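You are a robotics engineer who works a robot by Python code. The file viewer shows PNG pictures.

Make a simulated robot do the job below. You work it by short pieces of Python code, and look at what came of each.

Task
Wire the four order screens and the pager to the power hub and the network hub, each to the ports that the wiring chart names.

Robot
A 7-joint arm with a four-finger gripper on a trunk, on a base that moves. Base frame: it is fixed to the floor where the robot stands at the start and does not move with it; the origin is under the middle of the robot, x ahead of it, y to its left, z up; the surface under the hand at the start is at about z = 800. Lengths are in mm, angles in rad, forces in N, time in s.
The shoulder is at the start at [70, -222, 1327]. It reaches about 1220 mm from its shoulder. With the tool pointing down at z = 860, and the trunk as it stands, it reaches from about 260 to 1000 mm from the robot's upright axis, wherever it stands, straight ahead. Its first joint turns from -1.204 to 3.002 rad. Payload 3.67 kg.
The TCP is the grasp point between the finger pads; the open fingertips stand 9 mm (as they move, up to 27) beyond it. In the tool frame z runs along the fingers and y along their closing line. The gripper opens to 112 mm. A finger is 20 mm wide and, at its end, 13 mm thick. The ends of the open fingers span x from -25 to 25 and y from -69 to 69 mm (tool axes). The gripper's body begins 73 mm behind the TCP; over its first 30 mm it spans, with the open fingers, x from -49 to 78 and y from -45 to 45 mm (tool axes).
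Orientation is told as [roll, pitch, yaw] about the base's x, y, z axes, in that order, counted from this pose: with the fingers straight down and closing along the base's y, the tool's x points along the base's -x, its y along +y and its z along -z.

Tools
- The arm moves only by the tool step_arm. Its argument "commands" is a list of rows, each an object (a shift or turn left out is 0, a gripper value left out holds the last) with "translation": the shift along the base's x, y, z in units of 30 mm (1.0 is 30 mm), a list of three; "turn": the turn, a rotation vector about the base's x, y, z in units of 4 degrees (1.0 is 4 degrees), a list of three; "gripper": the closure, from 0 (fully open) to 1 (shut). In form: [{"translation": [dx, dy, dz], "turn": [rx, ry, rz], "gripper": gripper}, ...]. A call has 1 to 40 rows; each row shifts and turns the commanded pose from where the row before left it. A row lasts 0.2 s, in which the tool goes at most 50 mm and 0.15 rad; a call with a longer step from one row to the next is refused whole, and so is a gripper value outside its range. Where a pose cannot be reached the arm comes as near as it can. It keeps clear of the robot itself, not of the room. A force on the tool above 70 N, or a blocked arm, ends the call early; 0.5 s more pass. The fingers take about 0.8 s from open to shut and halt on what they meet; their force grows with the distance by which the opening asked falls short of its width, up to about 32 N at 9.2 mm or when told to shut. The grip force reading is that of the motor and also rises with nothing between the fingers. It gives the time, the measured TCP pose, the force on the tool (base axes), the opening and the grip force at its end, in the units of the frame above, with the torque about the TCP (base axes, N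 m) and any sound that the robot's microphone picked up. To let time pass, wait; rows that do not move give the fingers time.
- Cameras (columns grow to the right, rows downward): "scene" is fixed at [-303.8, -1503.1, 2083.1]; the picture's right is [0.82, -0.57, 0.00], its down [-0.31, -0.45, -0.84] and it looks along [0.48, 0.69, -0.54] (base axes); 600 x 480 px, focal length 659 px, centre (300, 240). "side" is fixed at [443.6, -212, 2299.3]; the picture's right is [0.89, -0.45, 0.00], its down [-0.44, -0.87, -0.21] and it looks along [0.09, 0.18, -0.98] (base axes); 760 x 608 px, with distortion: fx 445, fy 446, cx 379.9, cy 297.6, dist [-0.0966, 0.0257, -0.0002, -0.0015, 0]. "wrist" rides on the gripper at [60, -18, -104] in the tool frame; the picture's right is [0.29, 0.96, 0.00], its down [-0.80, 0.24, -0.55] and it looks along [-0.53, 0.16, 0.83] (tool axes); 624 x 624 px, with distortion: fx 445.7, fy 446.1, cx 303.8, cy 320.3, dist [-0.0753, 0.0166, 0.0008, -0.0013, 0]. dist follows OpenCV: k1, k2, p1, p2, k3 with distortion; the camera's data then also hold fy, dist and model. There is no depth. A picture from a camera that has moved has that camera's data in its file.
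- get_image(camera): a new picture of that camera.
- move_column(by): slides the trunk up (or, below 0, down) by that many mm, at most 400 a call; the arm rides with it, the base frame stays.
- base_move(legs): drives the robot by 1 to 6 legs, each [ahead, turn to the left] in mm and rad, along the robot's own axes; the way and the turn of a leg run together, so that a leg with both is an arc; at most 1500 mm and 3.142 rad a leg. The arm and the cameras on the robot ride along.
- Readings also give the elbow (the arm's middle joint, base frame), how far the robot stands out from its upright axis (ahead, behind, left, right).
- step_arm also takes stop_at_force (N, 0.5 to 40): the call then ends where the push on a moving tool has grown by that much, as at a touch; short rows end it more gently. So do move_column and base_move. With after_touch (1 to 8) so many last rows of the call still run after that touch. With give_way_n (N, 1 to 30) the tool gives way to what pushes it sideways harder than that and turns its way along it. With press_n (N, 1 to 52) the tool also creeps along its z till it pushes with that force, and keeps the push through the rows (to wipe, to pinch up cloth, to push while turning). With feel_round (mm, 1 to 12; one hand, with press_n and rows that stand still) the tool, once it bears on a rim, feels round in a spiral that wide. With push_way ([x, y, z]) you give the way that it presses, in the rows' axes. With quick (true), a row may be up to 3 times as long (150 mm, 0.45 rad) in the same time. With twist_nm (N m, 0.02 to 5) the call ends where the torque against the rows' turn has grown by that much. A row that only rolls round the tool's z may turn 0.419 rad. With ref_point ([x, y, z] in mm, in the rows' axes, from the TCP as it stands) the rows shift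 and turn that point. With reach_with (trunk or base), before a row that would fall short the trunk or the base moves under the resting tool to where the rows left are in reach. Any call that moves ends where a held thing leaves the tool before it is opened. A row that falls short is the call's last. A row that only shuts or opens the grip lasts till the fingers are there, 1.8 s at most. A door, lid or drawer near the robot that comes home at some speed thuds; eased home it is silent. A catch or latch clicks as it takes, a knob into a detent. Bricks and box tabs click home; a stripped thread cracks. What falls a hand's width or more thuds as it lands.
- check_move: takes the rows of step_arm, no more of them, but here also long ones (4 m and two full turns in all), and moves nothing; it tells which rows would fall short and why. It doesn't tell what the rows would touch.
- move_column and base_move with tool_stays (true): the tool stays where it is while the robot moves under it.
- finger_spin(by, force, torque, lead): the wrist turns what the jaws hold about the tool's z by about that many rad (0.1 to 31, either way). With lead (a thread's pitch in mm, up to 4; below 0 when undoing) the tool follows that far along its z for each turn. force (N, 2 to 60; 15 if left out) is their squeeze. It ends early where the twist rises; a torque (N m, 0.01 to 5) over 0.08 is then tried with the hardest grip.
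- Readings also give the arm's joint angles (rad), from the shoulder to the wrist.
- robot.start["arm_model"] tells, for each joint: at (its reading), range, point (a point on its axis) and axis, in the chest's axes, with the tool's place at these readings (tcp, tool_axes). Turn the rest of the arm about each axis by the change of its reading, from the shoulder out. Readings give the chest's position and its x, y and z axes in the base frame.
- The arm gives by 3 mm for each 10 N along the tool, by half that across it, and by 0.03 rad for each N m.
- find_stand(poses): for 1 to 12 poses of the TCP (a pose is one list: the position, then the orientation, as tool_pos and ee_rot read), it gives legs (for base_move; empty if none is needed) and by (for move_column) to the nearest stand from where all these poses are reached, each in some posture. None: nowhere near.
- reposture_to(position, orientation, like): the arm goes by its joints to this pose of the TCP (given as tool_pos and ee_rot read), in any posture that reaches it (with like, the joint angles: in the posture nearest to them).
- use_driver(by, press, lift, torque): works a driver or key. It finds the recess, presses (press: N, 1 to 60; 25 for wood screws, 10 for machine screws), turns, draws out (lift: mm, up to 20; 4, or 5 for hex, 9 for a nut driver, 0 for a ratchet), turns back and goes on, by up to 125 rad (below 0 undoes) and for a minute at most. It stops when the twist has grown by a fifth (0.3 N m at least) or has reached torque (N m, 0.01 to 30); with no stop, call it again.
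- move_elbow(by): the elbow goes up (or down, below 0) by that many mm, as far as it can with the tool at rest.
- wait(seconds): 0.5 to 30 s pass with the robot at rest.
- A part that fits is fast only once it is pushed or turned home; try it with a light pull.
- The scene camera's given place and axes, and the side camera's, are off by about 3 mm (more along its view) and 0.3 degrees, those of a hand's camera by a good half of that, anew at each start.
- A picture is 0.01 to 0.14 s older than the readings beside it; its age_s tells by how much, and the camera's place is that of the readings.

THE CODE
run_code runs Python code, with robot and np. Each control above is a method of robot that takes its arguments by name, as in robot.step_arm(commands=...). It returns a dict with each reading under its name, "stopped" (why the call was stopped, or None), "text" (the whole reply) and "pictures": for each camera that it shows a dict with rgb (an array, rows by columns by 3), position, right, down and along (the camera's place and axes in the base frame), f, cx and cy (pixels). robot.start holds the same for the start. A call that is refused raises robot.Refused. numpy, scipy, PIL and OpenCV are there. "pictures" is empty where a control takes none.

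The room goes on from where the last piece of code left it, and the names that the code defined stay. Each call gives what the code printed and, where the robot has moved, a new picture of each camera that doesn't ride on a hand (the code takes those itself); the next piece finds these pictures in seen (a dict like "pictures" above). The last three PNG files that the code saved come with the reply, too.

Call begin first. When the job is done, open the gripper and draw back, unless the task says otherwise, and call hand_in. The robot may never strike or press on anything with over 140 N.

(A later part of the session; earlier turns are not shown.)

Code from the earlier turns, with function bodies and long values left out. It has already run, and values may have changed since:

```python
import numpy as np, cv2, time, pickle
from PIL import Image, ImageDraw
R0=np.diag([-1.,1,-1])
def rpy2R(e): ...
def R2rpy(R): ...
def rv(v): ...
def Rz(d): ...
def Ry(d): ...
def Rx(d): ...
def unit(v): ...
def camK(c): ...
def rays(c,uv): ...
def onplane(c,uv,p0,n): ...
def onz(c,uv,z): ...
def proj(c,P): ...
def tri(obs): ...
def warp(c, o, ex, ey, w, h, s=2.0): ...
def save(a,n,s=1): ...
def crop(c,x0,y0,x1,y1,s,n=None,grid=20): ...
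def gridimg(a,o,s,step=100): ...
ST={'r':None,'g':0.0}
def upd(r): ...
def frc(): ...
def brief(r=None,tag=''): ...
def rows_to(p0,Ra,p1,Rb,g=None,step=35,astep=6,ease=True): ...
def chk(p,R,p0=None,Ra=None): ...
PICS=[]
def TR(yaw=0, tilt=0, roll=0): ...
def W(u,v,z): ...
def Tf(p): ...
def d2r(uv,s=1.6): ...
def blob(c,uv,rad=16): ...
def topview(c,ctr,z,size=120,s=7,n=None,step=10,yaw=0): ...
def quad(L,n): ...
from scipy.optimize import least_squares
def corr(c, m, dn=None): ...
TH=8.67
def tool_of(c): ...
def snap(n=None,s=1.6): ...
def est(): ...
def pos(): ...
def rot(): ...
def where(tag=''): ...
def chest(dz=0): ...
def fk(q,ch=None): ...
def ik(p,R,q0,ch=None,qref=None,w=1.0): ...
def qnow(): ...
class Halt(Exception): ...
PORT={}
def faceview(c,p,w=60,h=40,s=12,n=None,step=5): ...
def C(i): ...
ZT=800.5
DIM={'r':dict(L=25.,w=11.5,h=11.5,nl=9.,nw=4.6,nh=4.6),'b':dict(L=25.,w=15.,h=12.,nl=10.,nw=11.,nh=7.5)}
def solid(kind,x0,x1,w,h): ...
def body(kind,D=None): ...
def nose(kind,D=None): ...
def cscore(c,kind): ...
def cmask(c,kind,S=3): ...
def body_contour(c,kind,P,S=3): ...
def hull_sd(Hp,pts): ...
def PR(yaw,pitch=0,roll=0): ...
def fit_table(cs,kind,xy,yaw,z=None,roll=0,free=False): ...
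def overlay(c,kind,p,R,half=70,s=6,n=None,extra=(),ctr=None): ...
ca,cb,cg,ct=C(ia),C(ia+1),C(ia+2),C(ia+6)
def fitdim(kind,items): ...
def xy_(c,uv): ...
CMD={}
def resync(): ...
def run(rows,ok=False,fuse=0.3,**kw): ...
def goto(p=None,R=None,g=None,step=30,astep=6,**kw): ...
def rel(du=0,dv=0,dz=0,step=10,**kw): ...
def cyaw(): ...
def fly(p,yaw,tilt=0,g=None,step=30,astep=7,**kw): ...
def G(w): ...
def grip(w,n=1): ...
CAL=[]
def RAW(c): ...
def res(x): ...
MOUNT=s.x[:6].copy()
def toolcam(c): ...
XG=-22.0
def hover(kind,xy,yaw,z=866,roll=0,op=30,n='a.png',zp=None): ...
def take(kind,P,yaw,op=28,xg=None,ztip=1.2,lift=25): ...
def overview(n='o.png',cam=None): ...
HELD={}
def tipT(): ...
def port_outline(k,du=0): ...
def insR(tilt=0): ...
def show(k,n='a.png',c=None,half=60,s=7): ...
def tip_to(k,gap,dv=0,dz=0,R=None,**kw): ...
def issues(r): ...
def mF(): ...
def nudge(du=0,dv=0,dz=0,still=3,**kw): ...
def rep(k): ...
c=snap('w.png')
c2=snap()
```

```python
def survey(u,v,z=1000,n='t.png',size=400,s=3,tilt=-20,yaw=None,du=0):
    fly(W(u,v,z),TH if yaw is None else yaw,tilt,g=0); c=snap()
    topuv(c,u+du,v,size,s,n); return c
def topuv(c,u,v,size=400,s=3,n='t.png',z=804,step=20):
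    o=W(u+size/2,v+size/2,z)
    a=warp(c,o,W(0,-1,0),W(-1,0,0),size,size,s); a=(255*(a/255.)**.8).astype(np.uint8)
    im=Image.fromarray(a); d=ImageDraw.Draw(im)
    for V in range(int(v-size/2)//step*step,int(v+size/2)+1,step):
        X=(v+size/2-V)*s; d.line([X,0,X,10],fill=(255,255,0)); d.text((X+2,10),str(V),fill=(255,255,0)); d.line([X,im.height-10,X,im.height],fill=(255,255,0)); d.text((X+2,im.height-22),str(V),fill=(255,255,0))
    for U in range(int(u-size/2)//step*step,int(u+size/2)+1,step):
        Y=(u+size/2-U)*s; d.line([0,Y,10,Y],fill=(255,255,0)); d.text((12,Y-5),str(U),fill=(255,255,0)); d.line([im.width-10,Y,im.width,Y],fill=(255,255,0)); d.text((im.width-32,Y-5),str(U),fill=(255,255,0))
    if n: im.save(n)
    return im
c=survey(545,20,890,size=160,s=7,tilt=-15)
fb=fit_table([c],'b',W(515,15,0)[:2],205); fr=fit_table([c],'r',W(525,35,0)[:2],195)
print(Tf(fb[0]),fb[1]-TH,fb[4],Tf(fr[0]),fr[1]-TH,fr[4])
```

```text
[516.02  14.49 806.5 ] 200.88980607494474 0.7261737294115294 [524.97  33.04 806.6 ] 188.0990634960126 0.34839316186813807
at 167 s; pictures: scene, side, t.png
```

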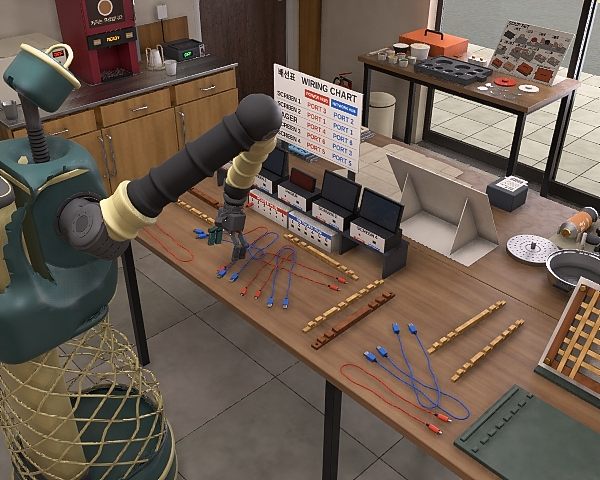

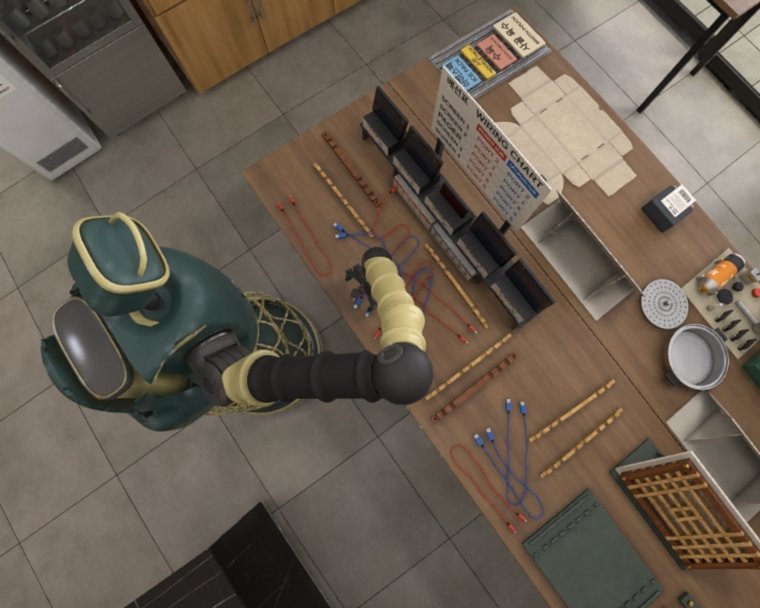

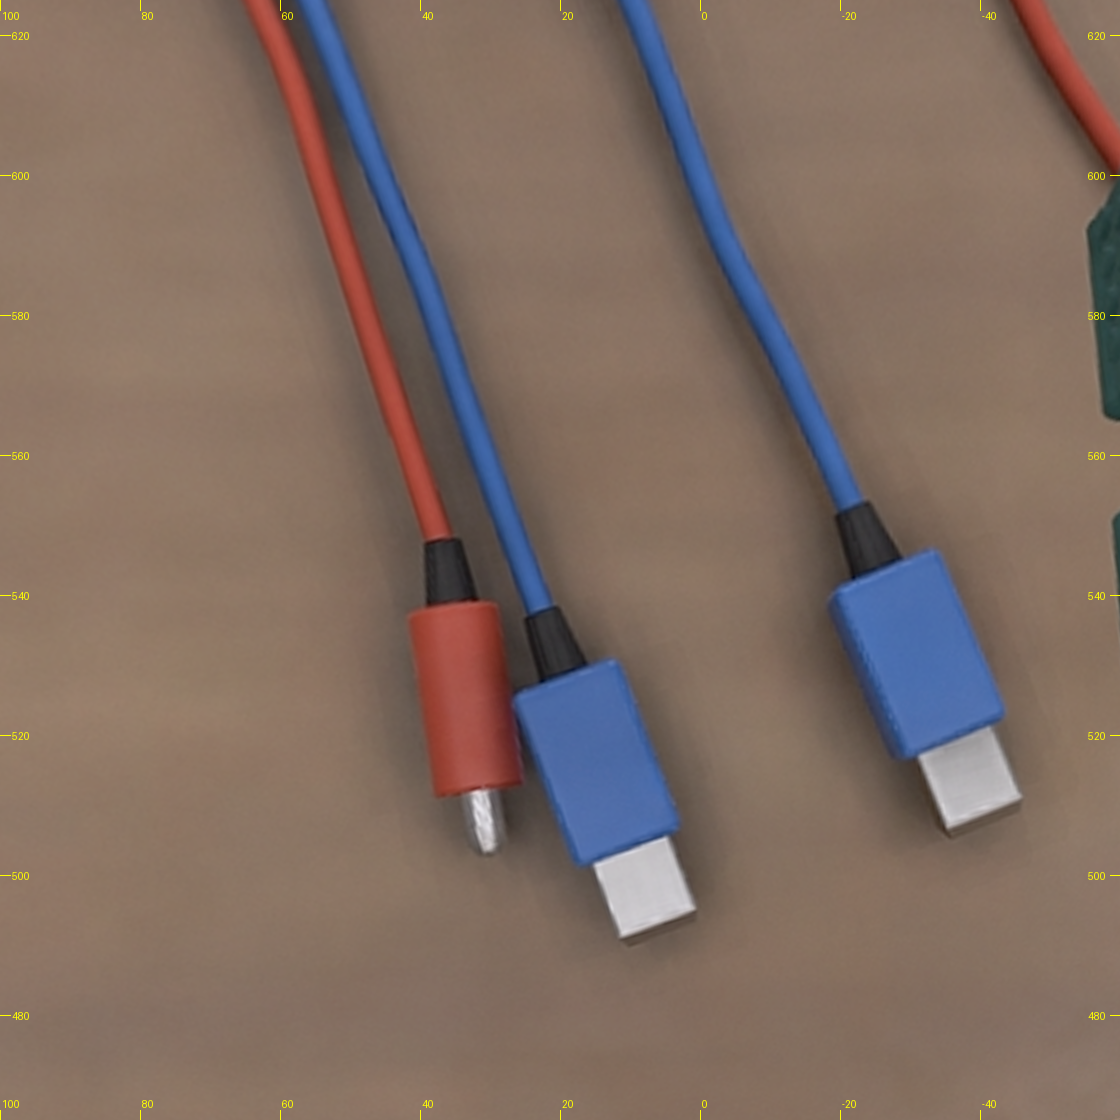

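```python
fly(W(560,20,900),TH,0,g=G(40))
r=upd(robot.move_column(by=100,tool_stays=True)); resync(); where()
yb=fb[1]; ax=Rz(yb)@[1,0,0]
p=fb[0]+39.5*ax
fly([p[0],p[1],866],yb-180,g=G(36)); c=snap()
f=fit_table([c],'b',fb[0][:2],yb); print(Tf(f[0]),f[1],f[4])
p=f[0]+39.5*ax
fly([p[0],p[1],850],yb-180,g=G(24))
r=run(rows_to(CMD['p'],CMD['R'],[p[0],p[1],828.8],CMD['R'],step=5),stop_at_force=4); where()
c=snap('b.png')
run([{'gripper':G(14)},{'gripper':G(6)},{}],fuse=0); where()
rel(dz=22); c=snap('w.png')
```

```text
t 170.7 uvz [559.   19.1 901.1] rpy [-0.3  0.2  0.2] F [0.3 0.5 0. ] T [-0.03  0.02 -0.05] w 39.4 ff 0.0 j [2.3, 0.35, 0.26, 2.32, -1.53, -0.43, 1.47] 
[518.17  15.53 806.5 ] 208.56767594945205 1.0707370938540597
 t 175.3 uvz [482.6   1.7 828.6] rpy [ 0.2 -0.2 21.1] F [-0.2  0.5 -0.7] T [0.   0.01 0.  ] w 23.7 ff 0.1 j [2.13, 0.44, 0.25, 2.42, -2.14, -0.52, 1.62] 
 t 176.8 uvz [481.9   1.3 828.6] rpy [ 0.1 -0.1 20.9] F [-0.1  0.9  0.4] T [ 0.02 -0.06 -0.02] w 15.9 ff 30.3 j [2.12, 0.44, 0.25, 2.42, -2.13, -0.52, 1.62]
at 178 s; pictures: scene, side, b.png, w.png
```

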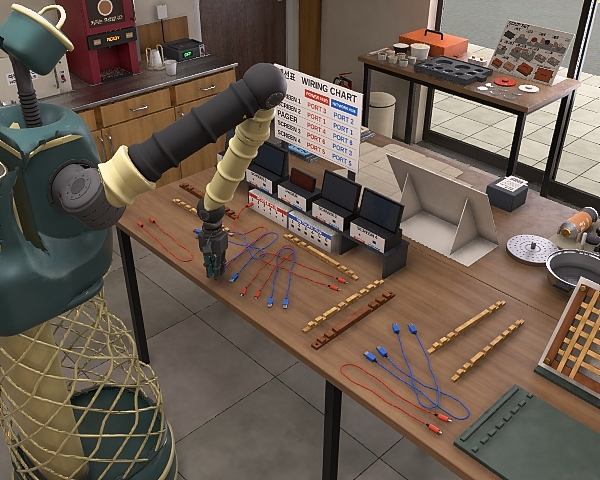

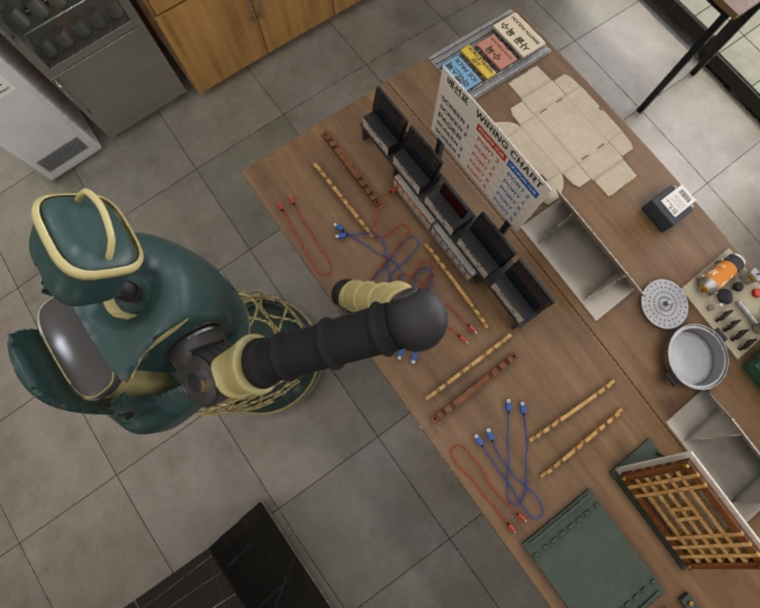

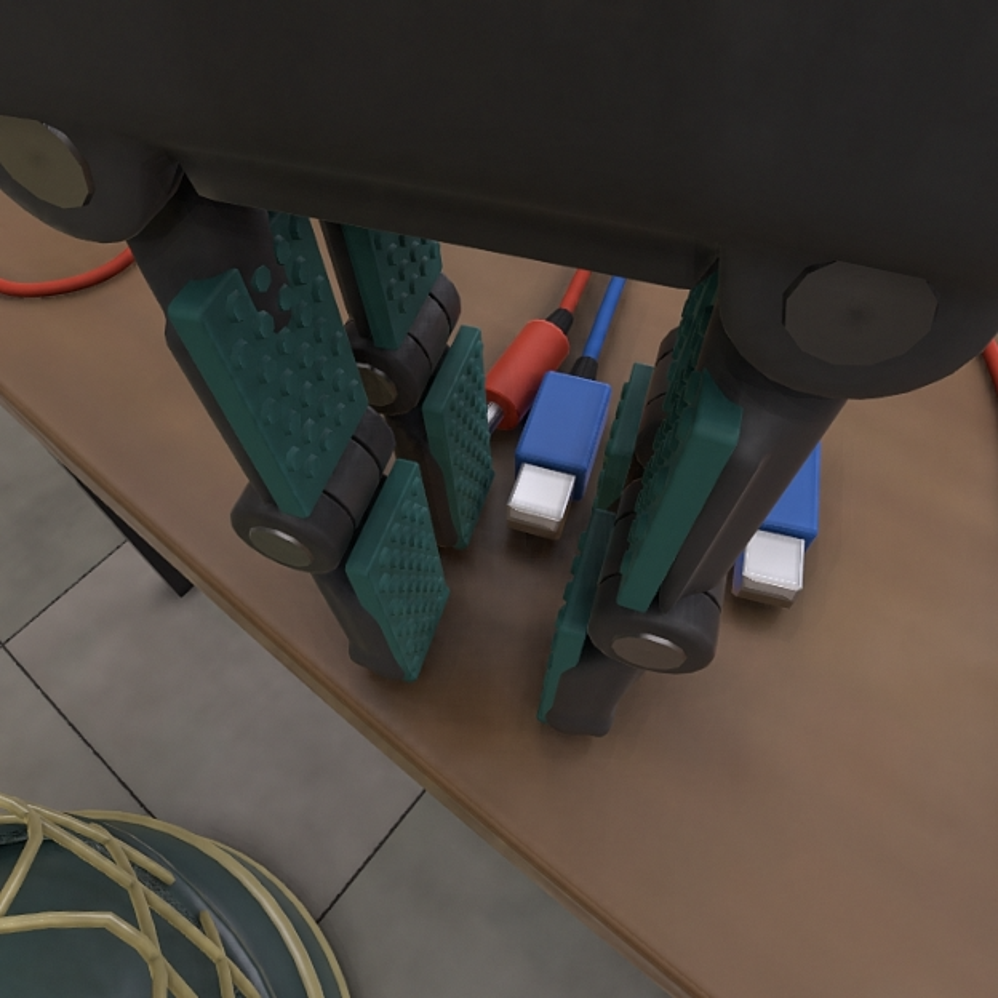

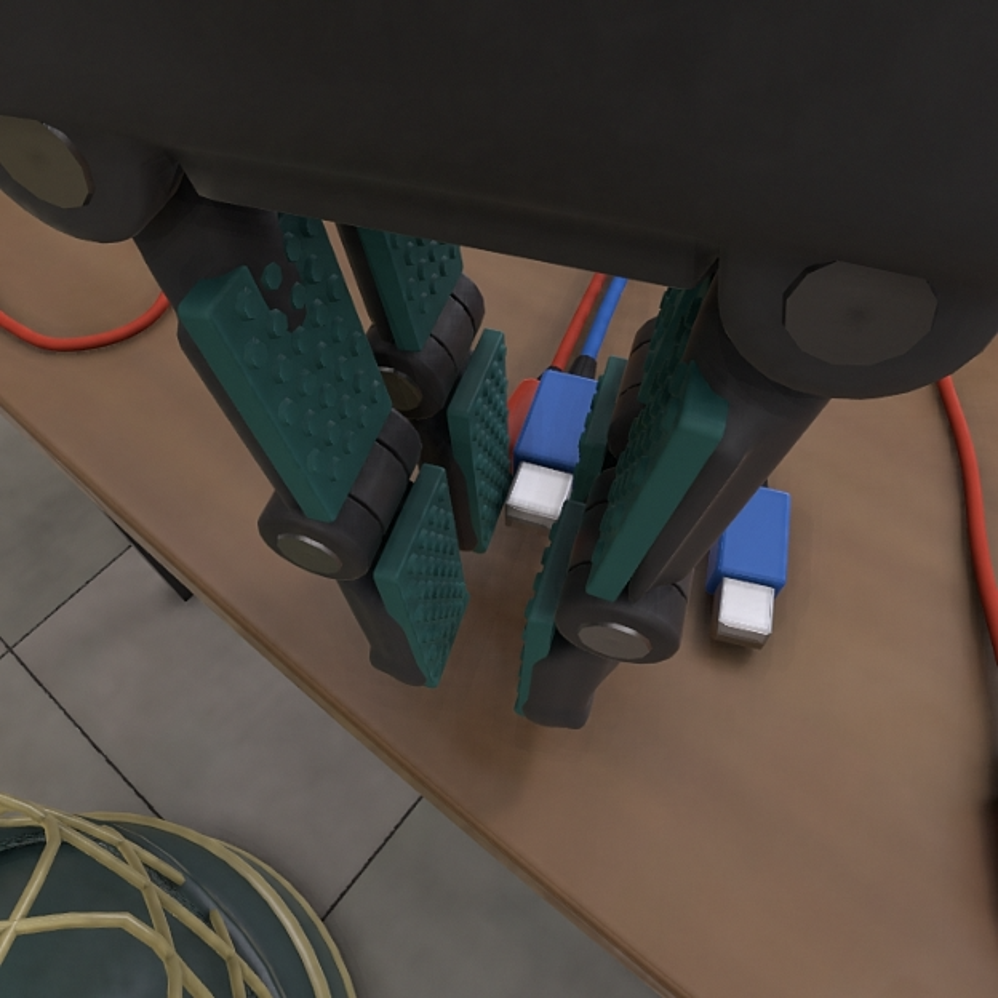

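```python
rel(dz=8)
fly(W(535,135,858),135-180+TH,step=15,astep=5); where()
r=run(rows_to(CMD['p'],CMD['R'],np.r_[CMD['p'][:2],829.2],CMD['R'],step=5),stop_at_force=4); where()
grip(26); rel(dz=45)
c=survey(600,70,960,size=300,s=4,tilt=-15); where()
```

```text
t 182.7 uvz [534.9 135.7 856.9] rpy [ -0.    0.2 -44.7] F [-0.5 -0.2 -0.2] T [-0.03 -0.03 -0.01] w 15.9 ff 30.9 j [2.03, 0.36, 0.6, 2.28, -1.74, -0.7, 2.59] 
 t 184.7 uvz [534.  134.9 829.9] rpy [ -0.1   0.3 -45.3] F [0.6 0.2 0.4] T [0.02 0.01 0.02] w 15.9 ff 30.7 j [1.98, 0.35, 0.58, 2.26, -1.8, -0.69, 2.64] 
 t 189.5 uvz [599.   69.6 957.9] rpy [ 0.1 15.2  0.1] F [0.  0.3 0.3] T [-0.01  0.02 -0.02] w 112.1 ff 0.0 j [2.11, 0.63, 0.72, 2.11, -1.12, -1.03, 1.11]
at 190 s; pictures: scene, side, t.png
```

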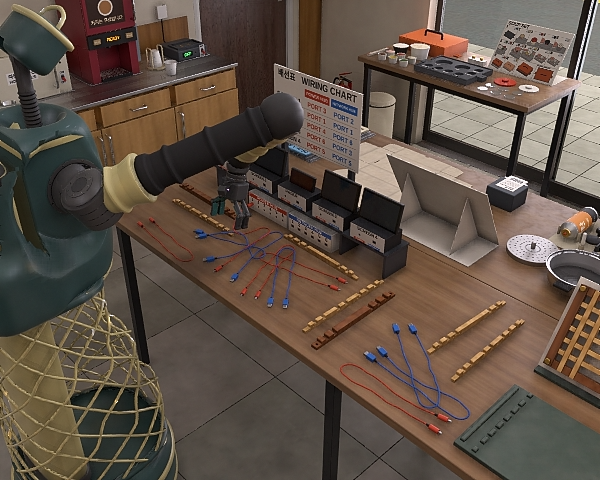

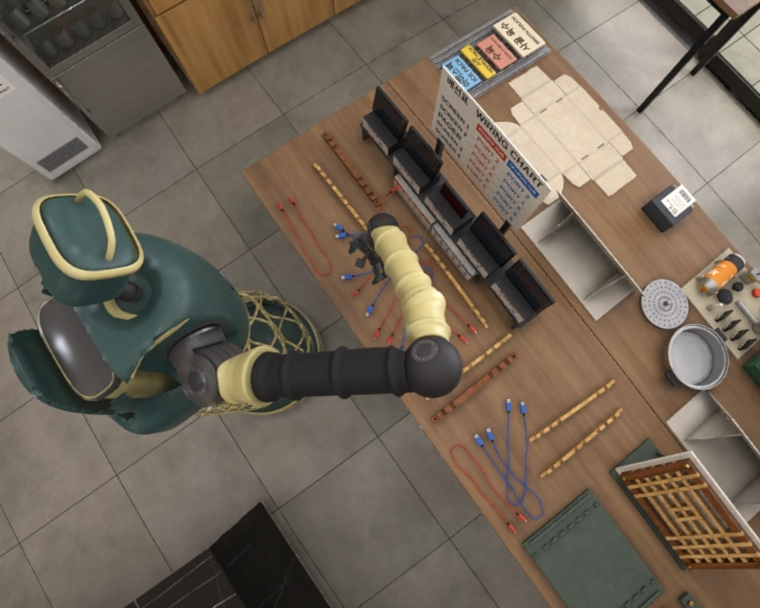

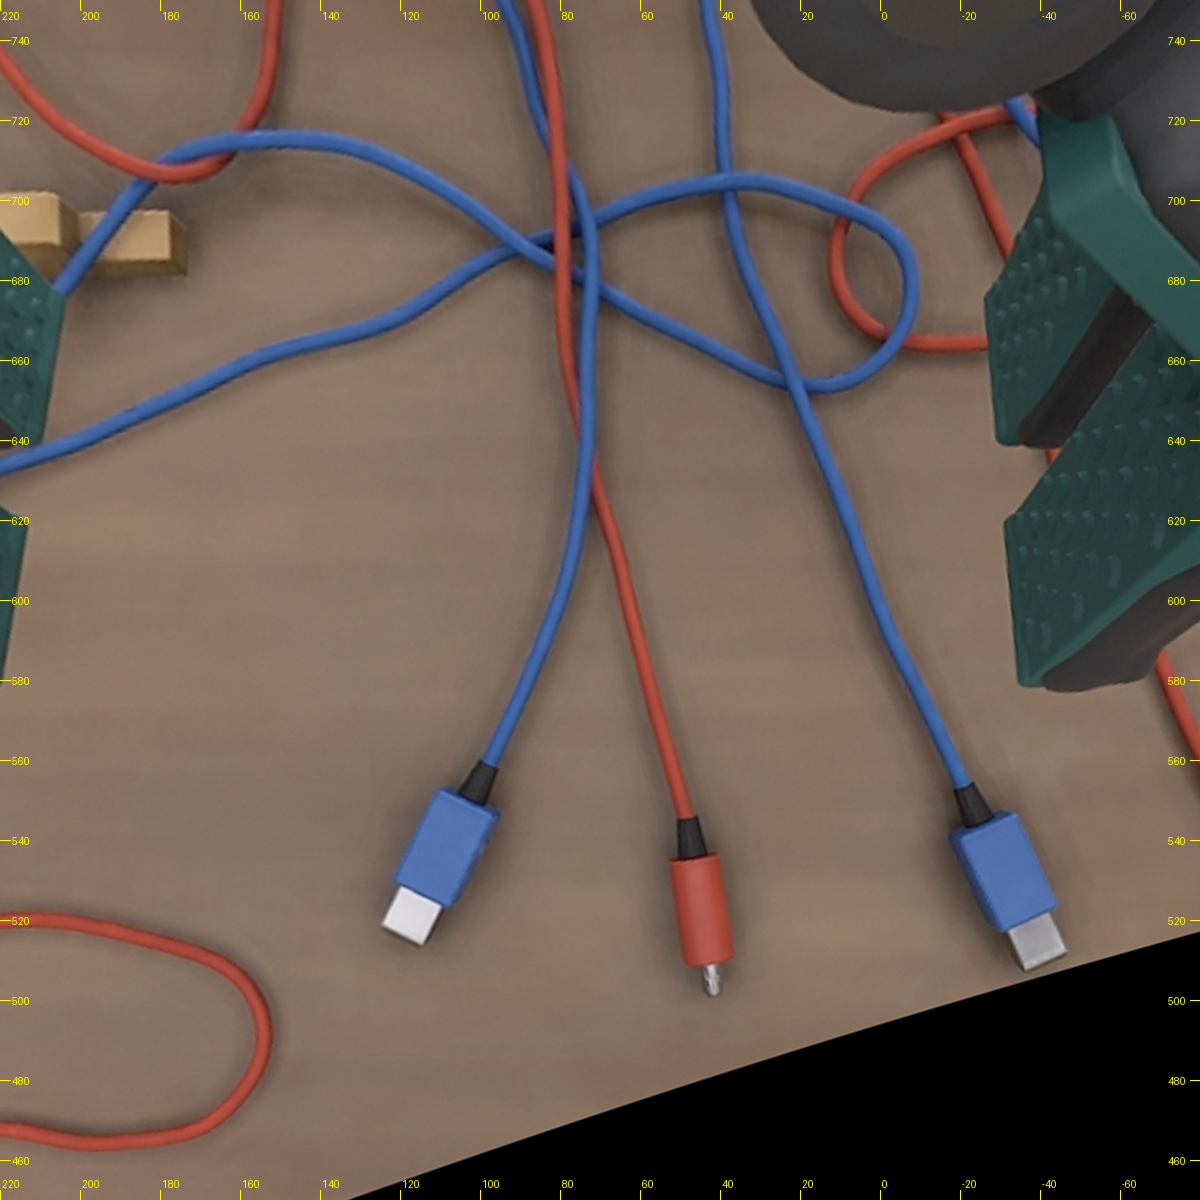

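```python
DIM['b'].update(L=25.6,w=15.7,h=12.6,nl=11.5,nw=11.7,nh=8.2); DIM['r'].update(L=25.6,w=12.6,h=12.6,nl=9.0,nw=5.2,nh=5.2)
def find(c,kind,u,v,hd,**kw):
    f=fit_table([c],kind,W(u,v,0)[:2],hd+TH,**kw); print('found uv',Tf(f[0]).round(1),'heading',round(f[1]-TH,1),'rms',round(f[4],2)); return f
def inhand(kind):
    pre=ST['pre']; f=fit_table([pre],kind,(pre['tp']+pre['tR']@[XG,0,22])[:2],ST['yaw'],z=ST.get('zp'))
    Pt=(f[0]-pre['tp'])@pre['tR']; print('in tool before shutting',Pt,'dyaw',round(f[1]-ST['yaw'],1),'rms',round(f[4],2))
    HELD.update(k=kind,p=np.array([Pt[0],0.4,Pt[2]]),R=R0.copy())
def showheld(n='a.png',c=None):
    c=c or snap(); return overlay(toolcam(c),HELD['k'],HELD['p'],HELD['R'],70,6,n)
f=find(c,'b',538,108,155)
fly(W(560,100,900),100,g=G(50))
P,y,e=hover('b',f[0],f[1],op=32,n='b.png')
take('b',P,y,op=30); inhand('b'); showheld();
```

```text
found uv [539.  107.6 806.8] heading 153.3 rms 0.72
plug [518.07 187.7  806.79] yaw 163.1 rms 1.17
shut t 199.5 uvz [559.3  98.1 828.1] rpy [  0.1  -0.2 154.5] F [-0.3 -0.4  0.2] T [-0.02  0.    0.  ] w 16.0 ff 32.0 j [1.93, 0.5, 0.63, 2.23, -1.78, -0.78, -1.01] 
lifted t 200.9 uvz [559.2  98.4 854.1] rpy [  0.1  -0.2 154.5] F [-0.5 -0.  -0.2] T [ 0.    0.   -0.02] w 16.0 ff 32.2 j [1.98, 0.52, 0.64, 2.26, -1.73, -0.8, -1.04] 
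in tool before shutting [-21.37   0.35  22.74] dyaw 1.0 rms 2.6
at 201 s; pictures: scene, side, b.png, a.png
```

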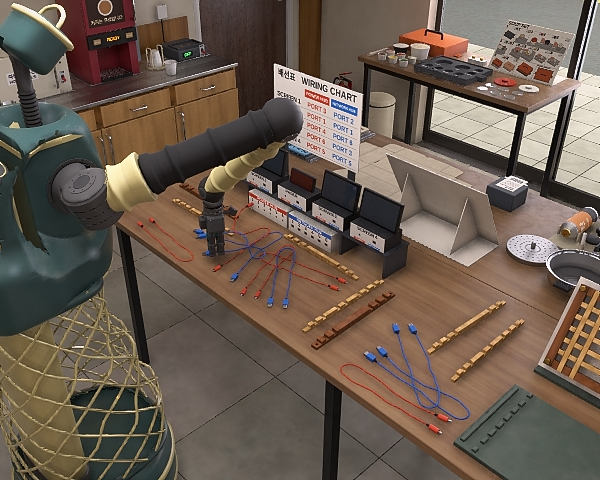

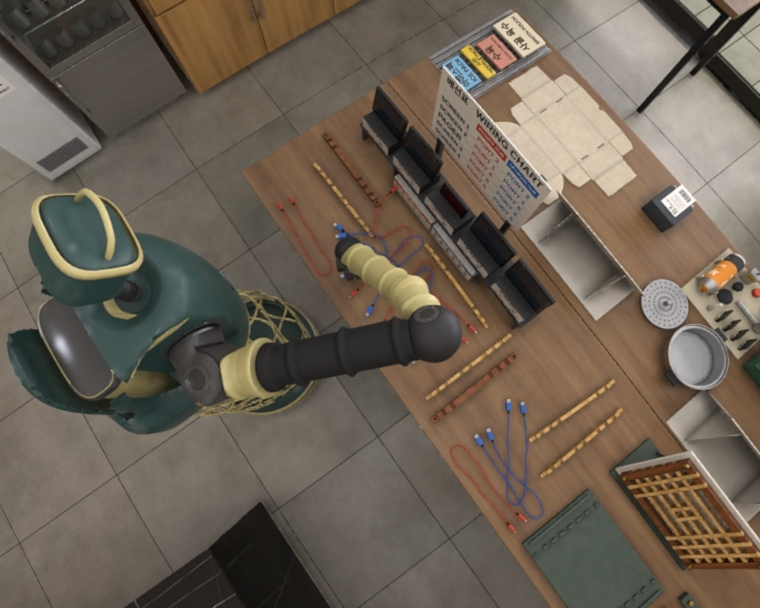

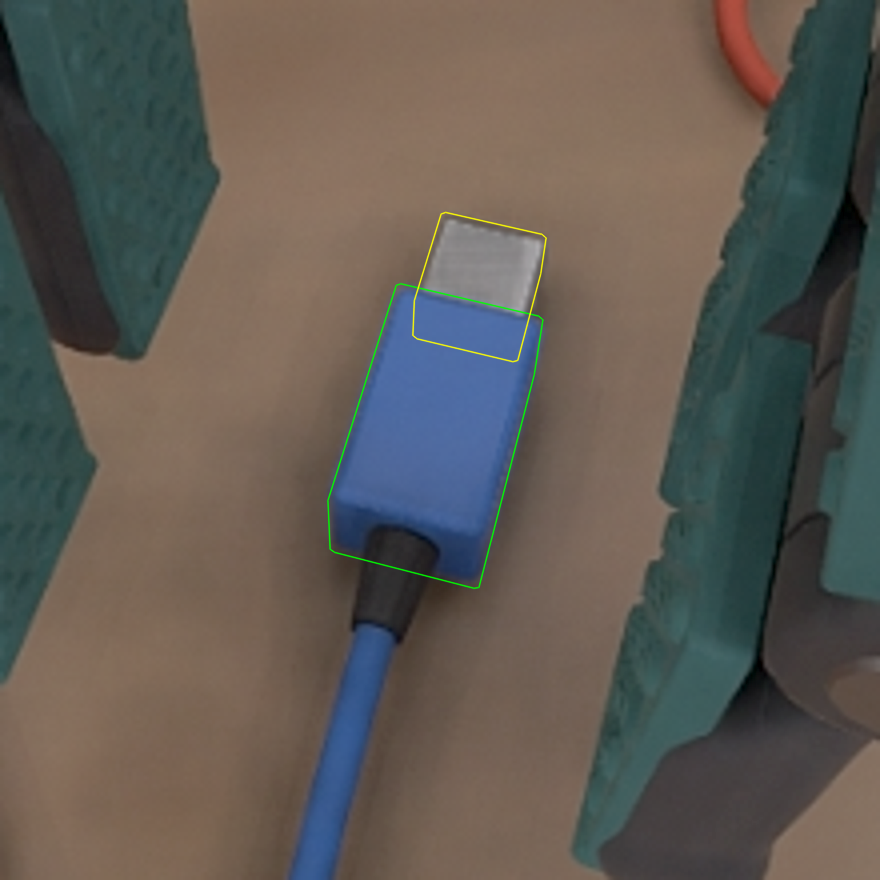

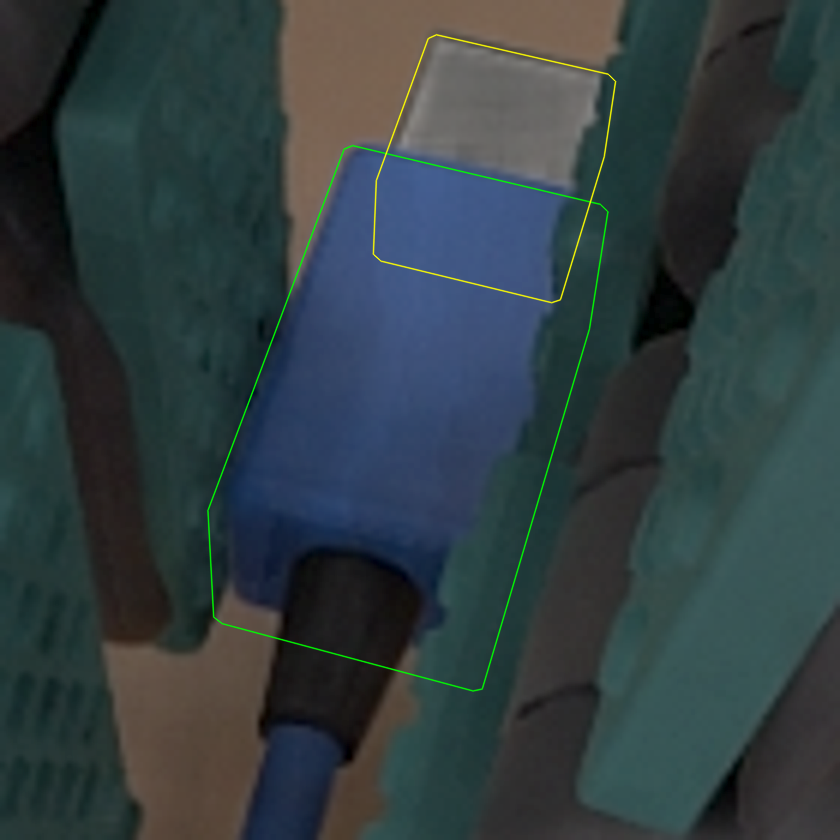

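```python
def rbox(L,w,h,b):
    pts=[]
    ds=[unit(d) for d in[(1,0,0),(0,1,0),(0,0,1),(1,1,0),(1,0,1),(0,1,1),(1,1,1)]]
    for sx in(1,-1):
        for sy in(1,-1):
            for sz in(1,-1):
                S=np.array([sx,sy,sz]); pts+=[S*(np.array([L,w,h])/2-b+b*d) for d in ds]
    return np.array(pts)
def body(kind,D=None):
    D=D or DIM[kind]
    return rbox(D['L'],D['w'],D['h'],D.get('b',1.0)) if kind=='b' else solid(kind,-D['L']/2,D['L']/2,D['w'],D['h'])
pre=ST['pre']; hv=PICS[pre['id']-1]
tops=[x for x in PICS if np.linalg.norm(Tf(x['tp'])-[545,20,890])<6]
items=[([pre],P[:2],y),([hv],P[:2],y),([tops[0]],W(531,-31,0)[:2],209),([corr(RAW(cb),MOUNT)],xy_(cb,(567,650)),228),([corr(RAW(cb),MOUNT)],xy_(cb,(732,588)),232),([corr(RAW(ca),MOUNT)],xy_(ca,(365,757)),210)]
for x in CAL[2:4]: items.append(([x],W(531,-31,0)[:2],209))
cts=[body_contour(it[0][0],'b',[it[1][0],it[1][1],806]) for it in items]
def f(x):
    B=rbox(x[0],x[1],x[2],x[3]); out=[[(x[3]-1)/.2]]
    for j,(cs,xy,yaw) in enumerate(items):
        a=x[4+4*j:8+4*j]; Pp=B@PR(a[2]).T+[a[0],a[1],ZT+x[2]/2+a[3]]
        out+= [(hull_sd(proj(cs[0],Pp),cts[j])+.17)*.4,[a[3]/.8]]
    return np.concatenate(out)
s=least_squares(f,np.r_[25,15,12,1,np.concatenate([[xy[0],xy[1],yaw,0] for _,xy,yaw in items])],loss='soft_l1',f_scale=.3); print(s.x[:4],s.x[4:].reshape(-1,4),np.std(s.fun))
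DIM['b'].update(L=s.x[0],w=s.x[1],h=s.x[2],b=s.x[3],nl=11.8)
inhand('b')
fly(W(640,60,880),100); fly(W(760,0,890),TH); where()
showheld('b.png')
tip_to('N3',10,0,25,step=20)
tip_to('N3',6,step=8,stop_at_force=4); where()
c,_=show('N3'); overview()
```

```text
[25.74 15.65 11.    1.2 ] [[ 512.41  188.27  161.6    -3.13]
 [ 517.04  187.83  162.25    0.03]
 [ 529.74   50.06  211.34    0.01]
 [ 560.53 -124.16  229.14   -0.38]
 [ 594.98 -156.56  229.86    0.4 ]
 [ 510.28   90.8   211.91    0.88]
 [ 508.31   94.01  211.75    0.8 ]
 [ 511.52   96.07  211.61  -24.28]] 1.1532090179762162
in tool before shutting [-23.23   0.71  23.55] dyaw -1.0 rms 0.91
 t 207.8 uvz [759.5  -0.2 889.4] rpy [-0.   0.3  0.1] F [0.7 0.7 0.4] T [ 0.01 -0.03  0.  ] w 16.6 ff 31.7 j [2.02, 0.62, 0.64, 1.84, -1.32, -0.87, 0.98] 
 t 211.2 uvz [816.4 -19.3 849.6] rpy [-0.1  0.4  0.1] F [-0.9  0.4  0.2] T [-0.02  0.01  0.  ] w 16.6 ff 32.0 j [1.91, 0.59, 0.66, 1.66, -1.27, -0.87, 0.85] 
tip-port (u,v,z) [-5.95  0.14 -0.6 ] cmd [-5.84  0.11 -0.17]
at 211 s; pictures: scene, side, b.png, a.png, o.png
```

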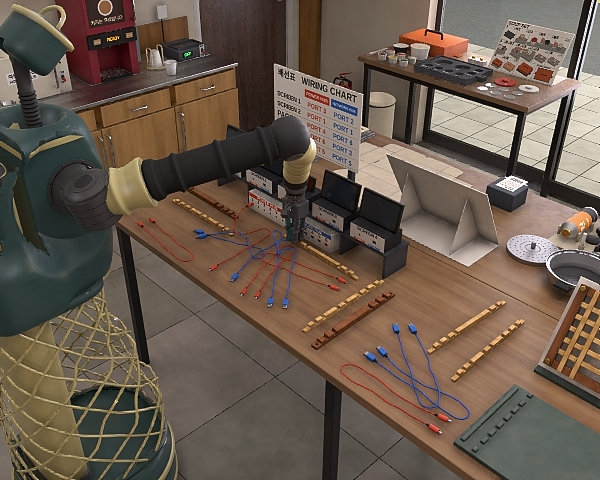

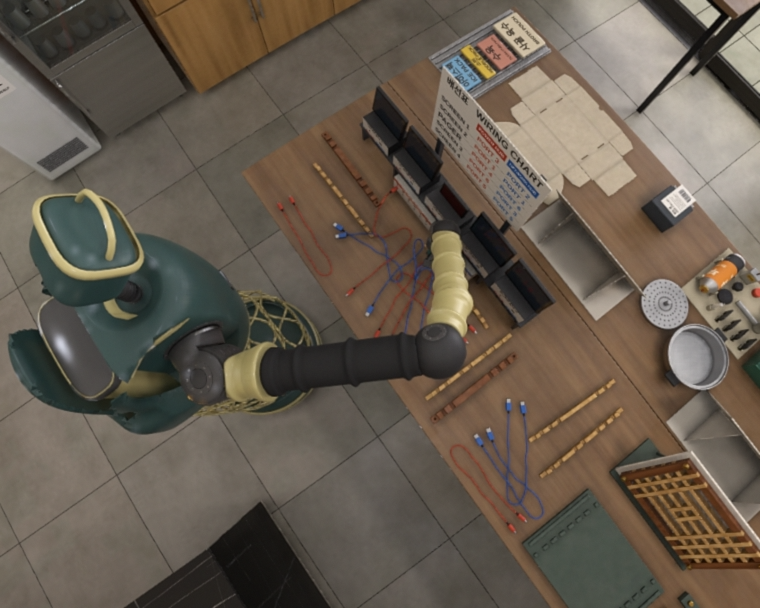

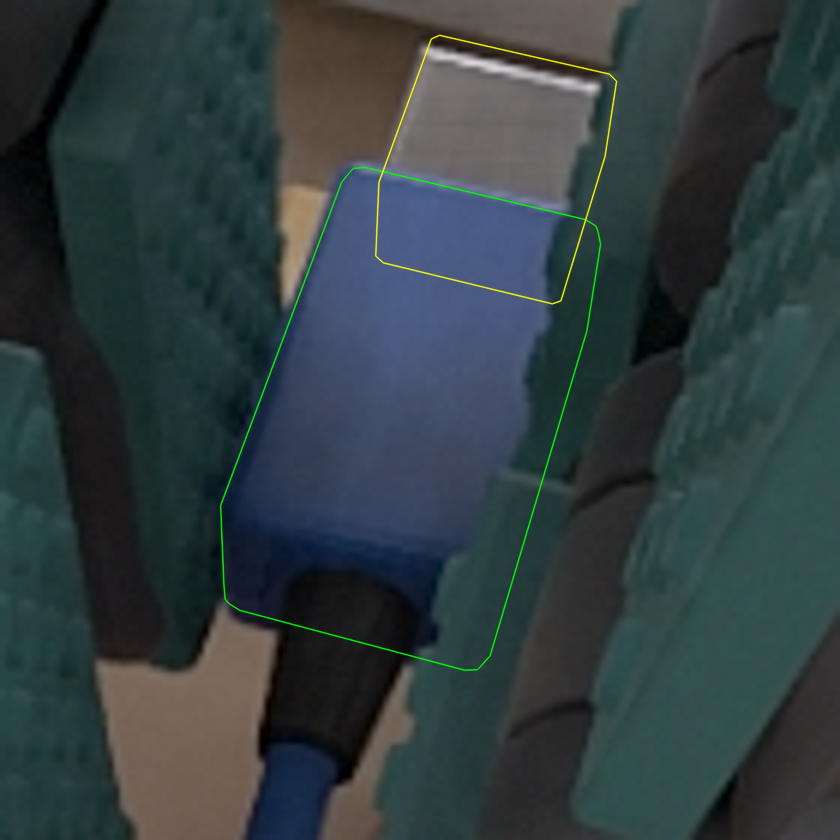

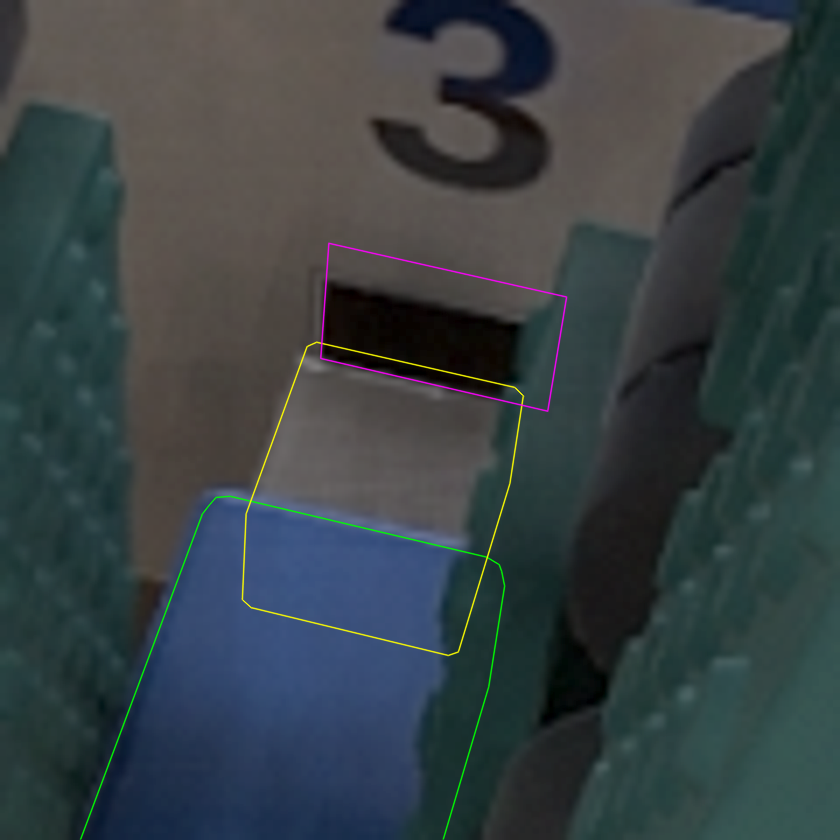

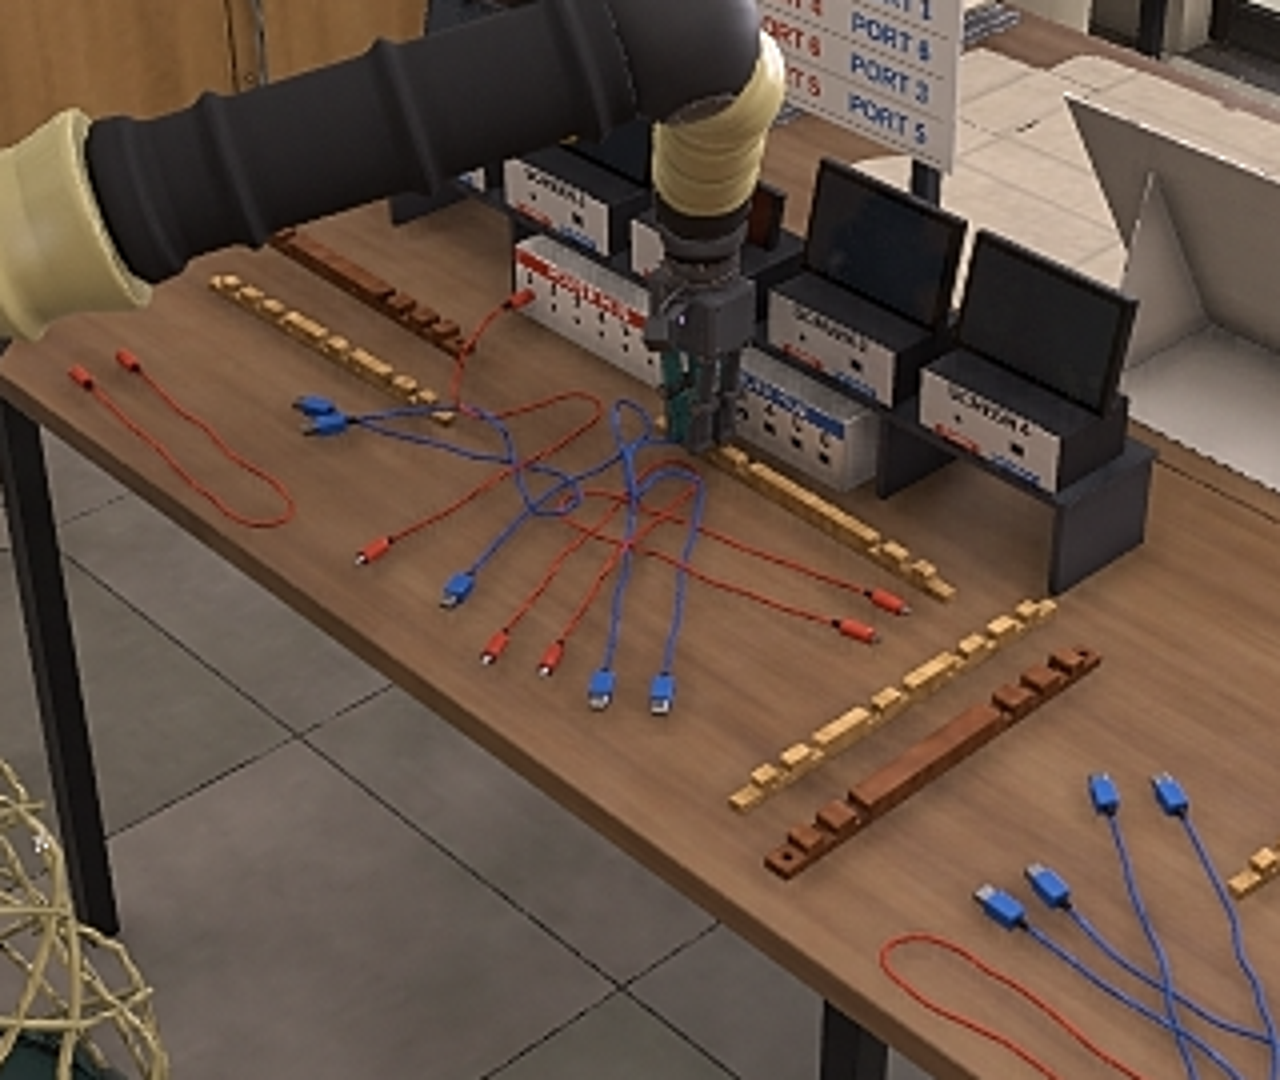

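```python
lib10=r'''
TS=5.0
def rect(c,u,v,z,w,h,s=TS):
    return warp(c,W(u,v+w/2,z+h/2),W(0,-1,0),[0,0,-1],w,h,s)
def gray(a): return np.log(a.astype(np.float32)@np.array([.2,.6,.2],np.float32)+6)
PATCH=[]   # (name,u,v,z,w,h,template)
def solve_pose(c,obs,rs=0.0012,ts=3.0):
    def f(m):
        cc=corr(c,m); e=proj(cc,np.array([o[0] for o in obs]))-np.array([o[1] for o in obs])
        return np.r_[e.ravel()/0.35,m[:3]/ts,m[3:]/rs]
    s=least_squares(f,np.zeros(6),loss='soft_l1',f_scale=1.5,x_scale=[1,1,1,.005,.005,.005])
    cov=np.linalg.inv(s.jac.T@s.jac); cc=corr(c,s.x)
    Rc=np.array([c['right'],c['down'],c['along']])@Rz(TH)
    sd=np.sqrt(np.diag(Rc.T@cov[:3,:3]@Rc))
    return cc,sd,np.linalg.norm(s.fun[:-6].reshape(-1,2),axis=1)*.35
def match(c,pt,sr=6):
    nm,u,v,z,w,h,T=pt
    cs=np.array([W(u,v+a*w/2,z+b*h/2) for a in(1,-1) for b in(1,-1)])
    if np.any((cs-c['position'])@c['along']<30): return None
    uv=proj(c,cs)
    if uv.min()<2 or uv.max()>621 or np.linalg.norm(cs[0]-c['position'])>420: return None
    A=gray(rect(c,u,v,z,w+2*sr,h+2*sr)); M=cv2.matchTemplate(A,T,cv2.TM_CCOEFF_NORMED)
    _,mx,_,(x,y)=cv2.minMaxLoc(M)
    if not(0<x<M.shape[1]-1 and 0<y<M.shape[0]-1): return None
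    if A[y:y+T.shape[0],x:x+T.shape[1]].std()<0.35*T.std(): return None
    dx=.5*(M[y,x-1]-M[y,x+1])/(M[y,x-1]-2*mx+M[y,x+1]); dy=.5*(M[y-1,x]-M[y+1,x])/(M[y-1,x]-2*mx+M[y+1,x])
    dv=-((x+dx)/TS-sr); dz=-((y+dy)/TS-sr)
    return mx,dv,dz
def locate(c,thr=0.88,verbose=True):
    obs=[]
    for pt in PATCH:
        m=match(c,pt)
        if m and m[0]>thr: obs.append((W(*pt[1:4]),proj(c,W(pt[1],pt[2]+m[1],pt[3]+m[2]))[0],pt[0],m))
    if not obs: print('no patches'); return None
    cc,sd,e=solve_pose(c,obs)
    if e.max()>1.5 and len(obs)>2:
        obs=[o for o,x in zip(obs,e) if x<1.5] or obs; cc,sd,e=solve_pose(c,obs)
    dR=np.array([cc['right'],cc['down'],cc['along']]).T@np.array([c['right'],c['down'],c['along']])
    cc['tR']=dR@c['tR']; cc['tp']=cc['position']+dR@(c['tp']-c['position']); cc['sd']=sd; cc['obs']=obs
    if verbose: print('located by',[o[2] for o in obs],'shift',Tf(cc['tp']-c['tp']).round(2),'sd',sd.round(2),'res',e.round(1))
    return cc
'''
open('lib10.py','w').write(lib10); exec(lib10)
def pnp_ports(i,names):
    c0=corr(RAW(PICS[i]),MOUNT); obs=[]
    for k in names:
        uv=proj(c0,W(*PORT[k]))[0]; obs.append((W(*PORT[k]),blob(c0,uv)[0]))
    cc,sd,e=solve_pose(c0,obs); print(i,Tf(cc['position']-c0['position']),sd,e); return cc
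dv=[x['id'] for x in PICS if x['id']<30 and x['w']>100]
print([(x['id'],Tf(x['tp']).round(0).tolist()) for x in PICS if x['id']<28])
```

```text
[(0, [656.0, 50.0, 1060.0]), (1, [738.0, 208.0, 928.0]), (2, [749.0, 104.0, 942.0]), (3, [739.0, 4.0, 931.0]), (4, [563.0, -13.0, 879.0]), (5, [540.0, -194.0, 882.0]), (6, [535.0, -194.0, 898.0]), (7, [536.0, -192.0, 898.0]), (8, [536.0, -192.0, 898.0]), (9, [535.0, -193.0, 899.0]), (10, [583.0, -293.0, 826.0]), (11, [583.0, -293.0, 927.0]), (12, [583.0, -293.0, 927.0]), (13, [583.0, -293.0, 927.0]), (14, [583.0, -293.0, 927.0]), (15, [601.0, -696.0, 1050.0]), (16, [642.0, -299.0, 1051.0]), (17, [660.0, -51.0, 1050.0]), (18, [643.0, 235.0, 1048.0]), (19, [706.0, 114.0, 1231.0]), (20, [682.0, -23.0, 1231.0]), (21, [759.0, -121.0, 991.0]), (22, [774.0, -298.0, 990.0]), (23, [771.0, -226.0, 962.0]), (24, [772.0, -179.0, 938.0]), (25, [751.0, 430.0, 987.0]), (26, [760.0, 338.0, 970.0]), (27, [740.0, 211.0, 942.0])]
at 211 s; pictures: none, as the robot has not moved
```

```python
FREE=d2r([(240,218),(690,298),(716,280),(722,335),(760,388),(830,408),(874,414),(874,440),(822,500),(818,600),(812,650),(806,784),(900,798),(992,754),(992,992),(4,992),(4,450),(98,564),(175,594),(238,495),(196,444),(252,464),(308,380)]).astype(np.float32)
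def free(c,P): return all(cv2.pointPolygonTest(FREE,(float(x),float(y)),True)>1 for x,y in proj(c,P))
REF={}
REF[1]=pnp_ports(1,['P1','P2','P3','P4','P5','P6','S2p','S2n'])
REF[2]=pnp_ports(2,['P2','P3','P4','P5','P6','N1','N2','PGp','S2n'])
REF[3]=pnp_ports(3,['P5','P6','N1','N2','N3','N4','N5','PGp','PGn'])
REF[21]=pnp_ports(21,['P6','N1','N2','N3','N4','N5','N6','S3p','S3n'])
REF[22]=pnp_ports(22,['S4p','S4n','N5','N6'])
REF[23]=pnp_ports(23,['S4p','S4n','N5','N6'])
REF[24]=pnp_ports(24,['S3p','S3n','N3','N4','N5','N6'])
REF[25]=pnp_ports(25,['S1p','S1n'])
REF[26]=pnp_ports(26,['S1p','S1n','S2p','P1','P3'])
REF[27]=pnp_ports(27,['P1','P2','P3','P4','P5','S2p','S2n'])
REF[0]=pnp_ports(0,['P2','P3','P4','P5','P6','N1','N2','N3','N4','PGp','PGn','S2n'])
cand=[]
for k,p in PORT.items():
    if len(k)==2:
        cand+=[(k,p[0],p[1],p[2],20 if k[0]=='N' else 14,14),(k+'d',p[0],p[1],p[2]+19.5,15,15),(k+'t',p[0],p[1],p[2]+36,16,15),(k+'u',p[0],p[1]-17,p[2]+36,16,15)]
    else:
        cand+=[(k,p[0],p[1],p[2],20 if k[-1]=='n' else 14,14)]
        for j,dv_ in enumerate((-24,-8,8,24)): cand+=[(k+'l%d'%j,p[0],p[1]+dv_,p[2]-16,15,11)]
        for j,dv_ in enumerate((-8,8,24)): cand+=[(k+'t%d'%j,p[0],p[1]+dv_*(-1 if k[-1]=='p' else 1),p[2]+21,15,15)]
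PATCH.clear()
for nm,u,v,z,w,h in cand:
    cs=np.array([W(u,v+a*w/2,z+b*h/2) for a in(1,-1) for b in(1,-1)]); best=None
    for i,cr in REF.items():
        if np.any((cs-cr['position'])@cr['along']<30) or not free(cr,cs): continue
        uv=proj(cr,cs); ar=cv2.contourArea(cv2.convexHull(uv.astype(np.float32)))
        if best is None or ar>best[0]: best=(ar,cr)
    if best is None: continue
    T=gray(rect(best[1],u,v,z,w,h)); Tb=cv2.GaussianBlur(T,(0,0),2); gy,gx=np.gradient(Tb)
    ev=np.linalg.eigvalsh(np.cov(np.c_[gx.ravel(),gy.ravel()].T))
    if ev[0]>1.5e-4: PATCH.append((nm,u,v,z,w,h,T))
print(len(PATCH),[p[0] for p in PATCH])
cc=locate(c,0.8)
print([(o[2],np.round(o[3],2).tolist()) for o in cc['obs']])
show('N3',c=cc); save((255*(c['rgb'][::-1,::-1]/255.)**.7).astype(np.uint8),'w.png',1.6)
```

```text
1 [ 0.59  0.   -0.15] [0.33 0.35 0.32] [0.19 0.15 0.11 0.05 0.02 0.06 0.36 0.13]
2 [ 0.19 -0.23 -0.82] [0.3  0.33 0.31] [0.08 0.03 0.11 0.05 0.14 0.08 0.06 0.05 0.14]
3 [ 0.14 -0.09  0.68] [0.3  0.34 0.32] [0.1  0.05 0.11 0.09 0.07 0.08 0.05 0.14 0.04]
21 [-0.67  0.44  0.66] [0.42 0.33 0.34] [0.05 0.09 0.06 0.03 0.12 0.16 0.06 0.24 0.06]
22 [ 0.2   0.65 -0.37] [0.47 0.33 0.35] [0.15 0.07 0.08 0.14]
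23 [ 0.19 -0.83 -1.12] [0.31 0.35 0.3 ] [0.07 0.05 0.18 0.27]
24 [ 0.51 -0.22 -0.8 ] [0.47 0.35 0.35] [0.28 0.18 0.11 0.05 0.07 0.24]
25 [1.39 0.35 1.15] [1.07 0.38 0.69] [0.13 0.11]
26 [ 0.15 -0.12  0.97] [0.31 0.35 0.31] [0.19 0.15 0.27 0.26 0.13]
27 [-0.61  0.12 -1.01] [0.38 0.35 0.34] [0.13 0.14 0.04 0.06 0.06 0.26 0.07]
0 [0.51 0.04 0.06] [0.49 0.5  0.45] [0.08 0.05 0.05 0.02 0.06 0.02 0.04 0.08 0.06 0.16 0.03 0.11]
115 ['P1', 'P1d', 'N1', 'N1d', 'N1u', 'P2', 'P2d', 'P2t', 'P2u', 'N2', 'N2d', 'N2t', 'N2u', 'P3', 'P3d', 'P3t', 'P3u', 'N3', 'N3d', 'N3t', 'N3u', 'P4', 'P4d', 'P4t', 'P4u', 'N4', 'N4d', 'N4t', 'N4u', 'P5', 'P5d', 'P5t', 'N5', 'N5d', 'N5t', 'N5u', 'P6', 'P6d', 'N6', 'N6d', 'S1p', 'S1pl0', 'S1pl1', 'S1pl2', 'S1pl3', 'S1pt0', 'S1pt1', 'S1pt2', 'S1n', 'S1nl0', 'S1nl1', 'S1nl2', 'S1nl3', 'S1nt0', 'S1nt1', 'S1nt2', 'S2p', 'S2pl0', 'S2pl1', 'S2pl2', 'S2pl3', 'S2pt0', 'S2n', 'S2nl0', 'S2nl1', 'S2nl2', 'S2nl3', 'S2nt0', 'S2nt1', 'PGp', 'PGpl0', 'PGpl1', 'PGpl2', 'PGpl3', 'PGpt1', 'PGpt2', 'PGn', 'PGnl0', 'PGnl1', 'PGnl2', 'PGnl3', 'PGnt1', 'PGnt2', 'S3p', 'S3pl0', 'S3pl1', 'S3pl2', 'S3pl3', 'S3pt0', 'S3pt1', 'S3pt2', 'S3n', 'S3nl0', 'S3nl1', 'S3nl2', 'S3nl3', 'S3nt0', 'S3nt1', 'S3nt2', 'S4p', 'S4pl0', 'S4pl1', 'S4pl2', 'S4pl3', 'S4pt0', 'S4pt1', 'S4pt2', 'S4n', 'S4nl0', 'S4nl1', 'S4nl2', 'S4nl3', 'S4nt0', 'S4nt1', 'S4nt2']
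located by ['N3d', 'P5', 'N5', 'P6'] shift [2.21 0.56 0.17] sd [0.21 0.21 0.2 ] res [0.2 0.2 0.  0.1]
[('N3d', [0.91, -0.19, -2.25]), ('P5', [0.98, 3.24, -3.14]), ('N5', [0.97, -1.49, -2.57]), ('P6', [0.99, 2.49, -3.01])]
tip-port (u,v,z) [-3.74  0.67 -0.43] cmd [-5.84  0.11 -0.17]
at 211 s; pictures: a.png, w.png
```

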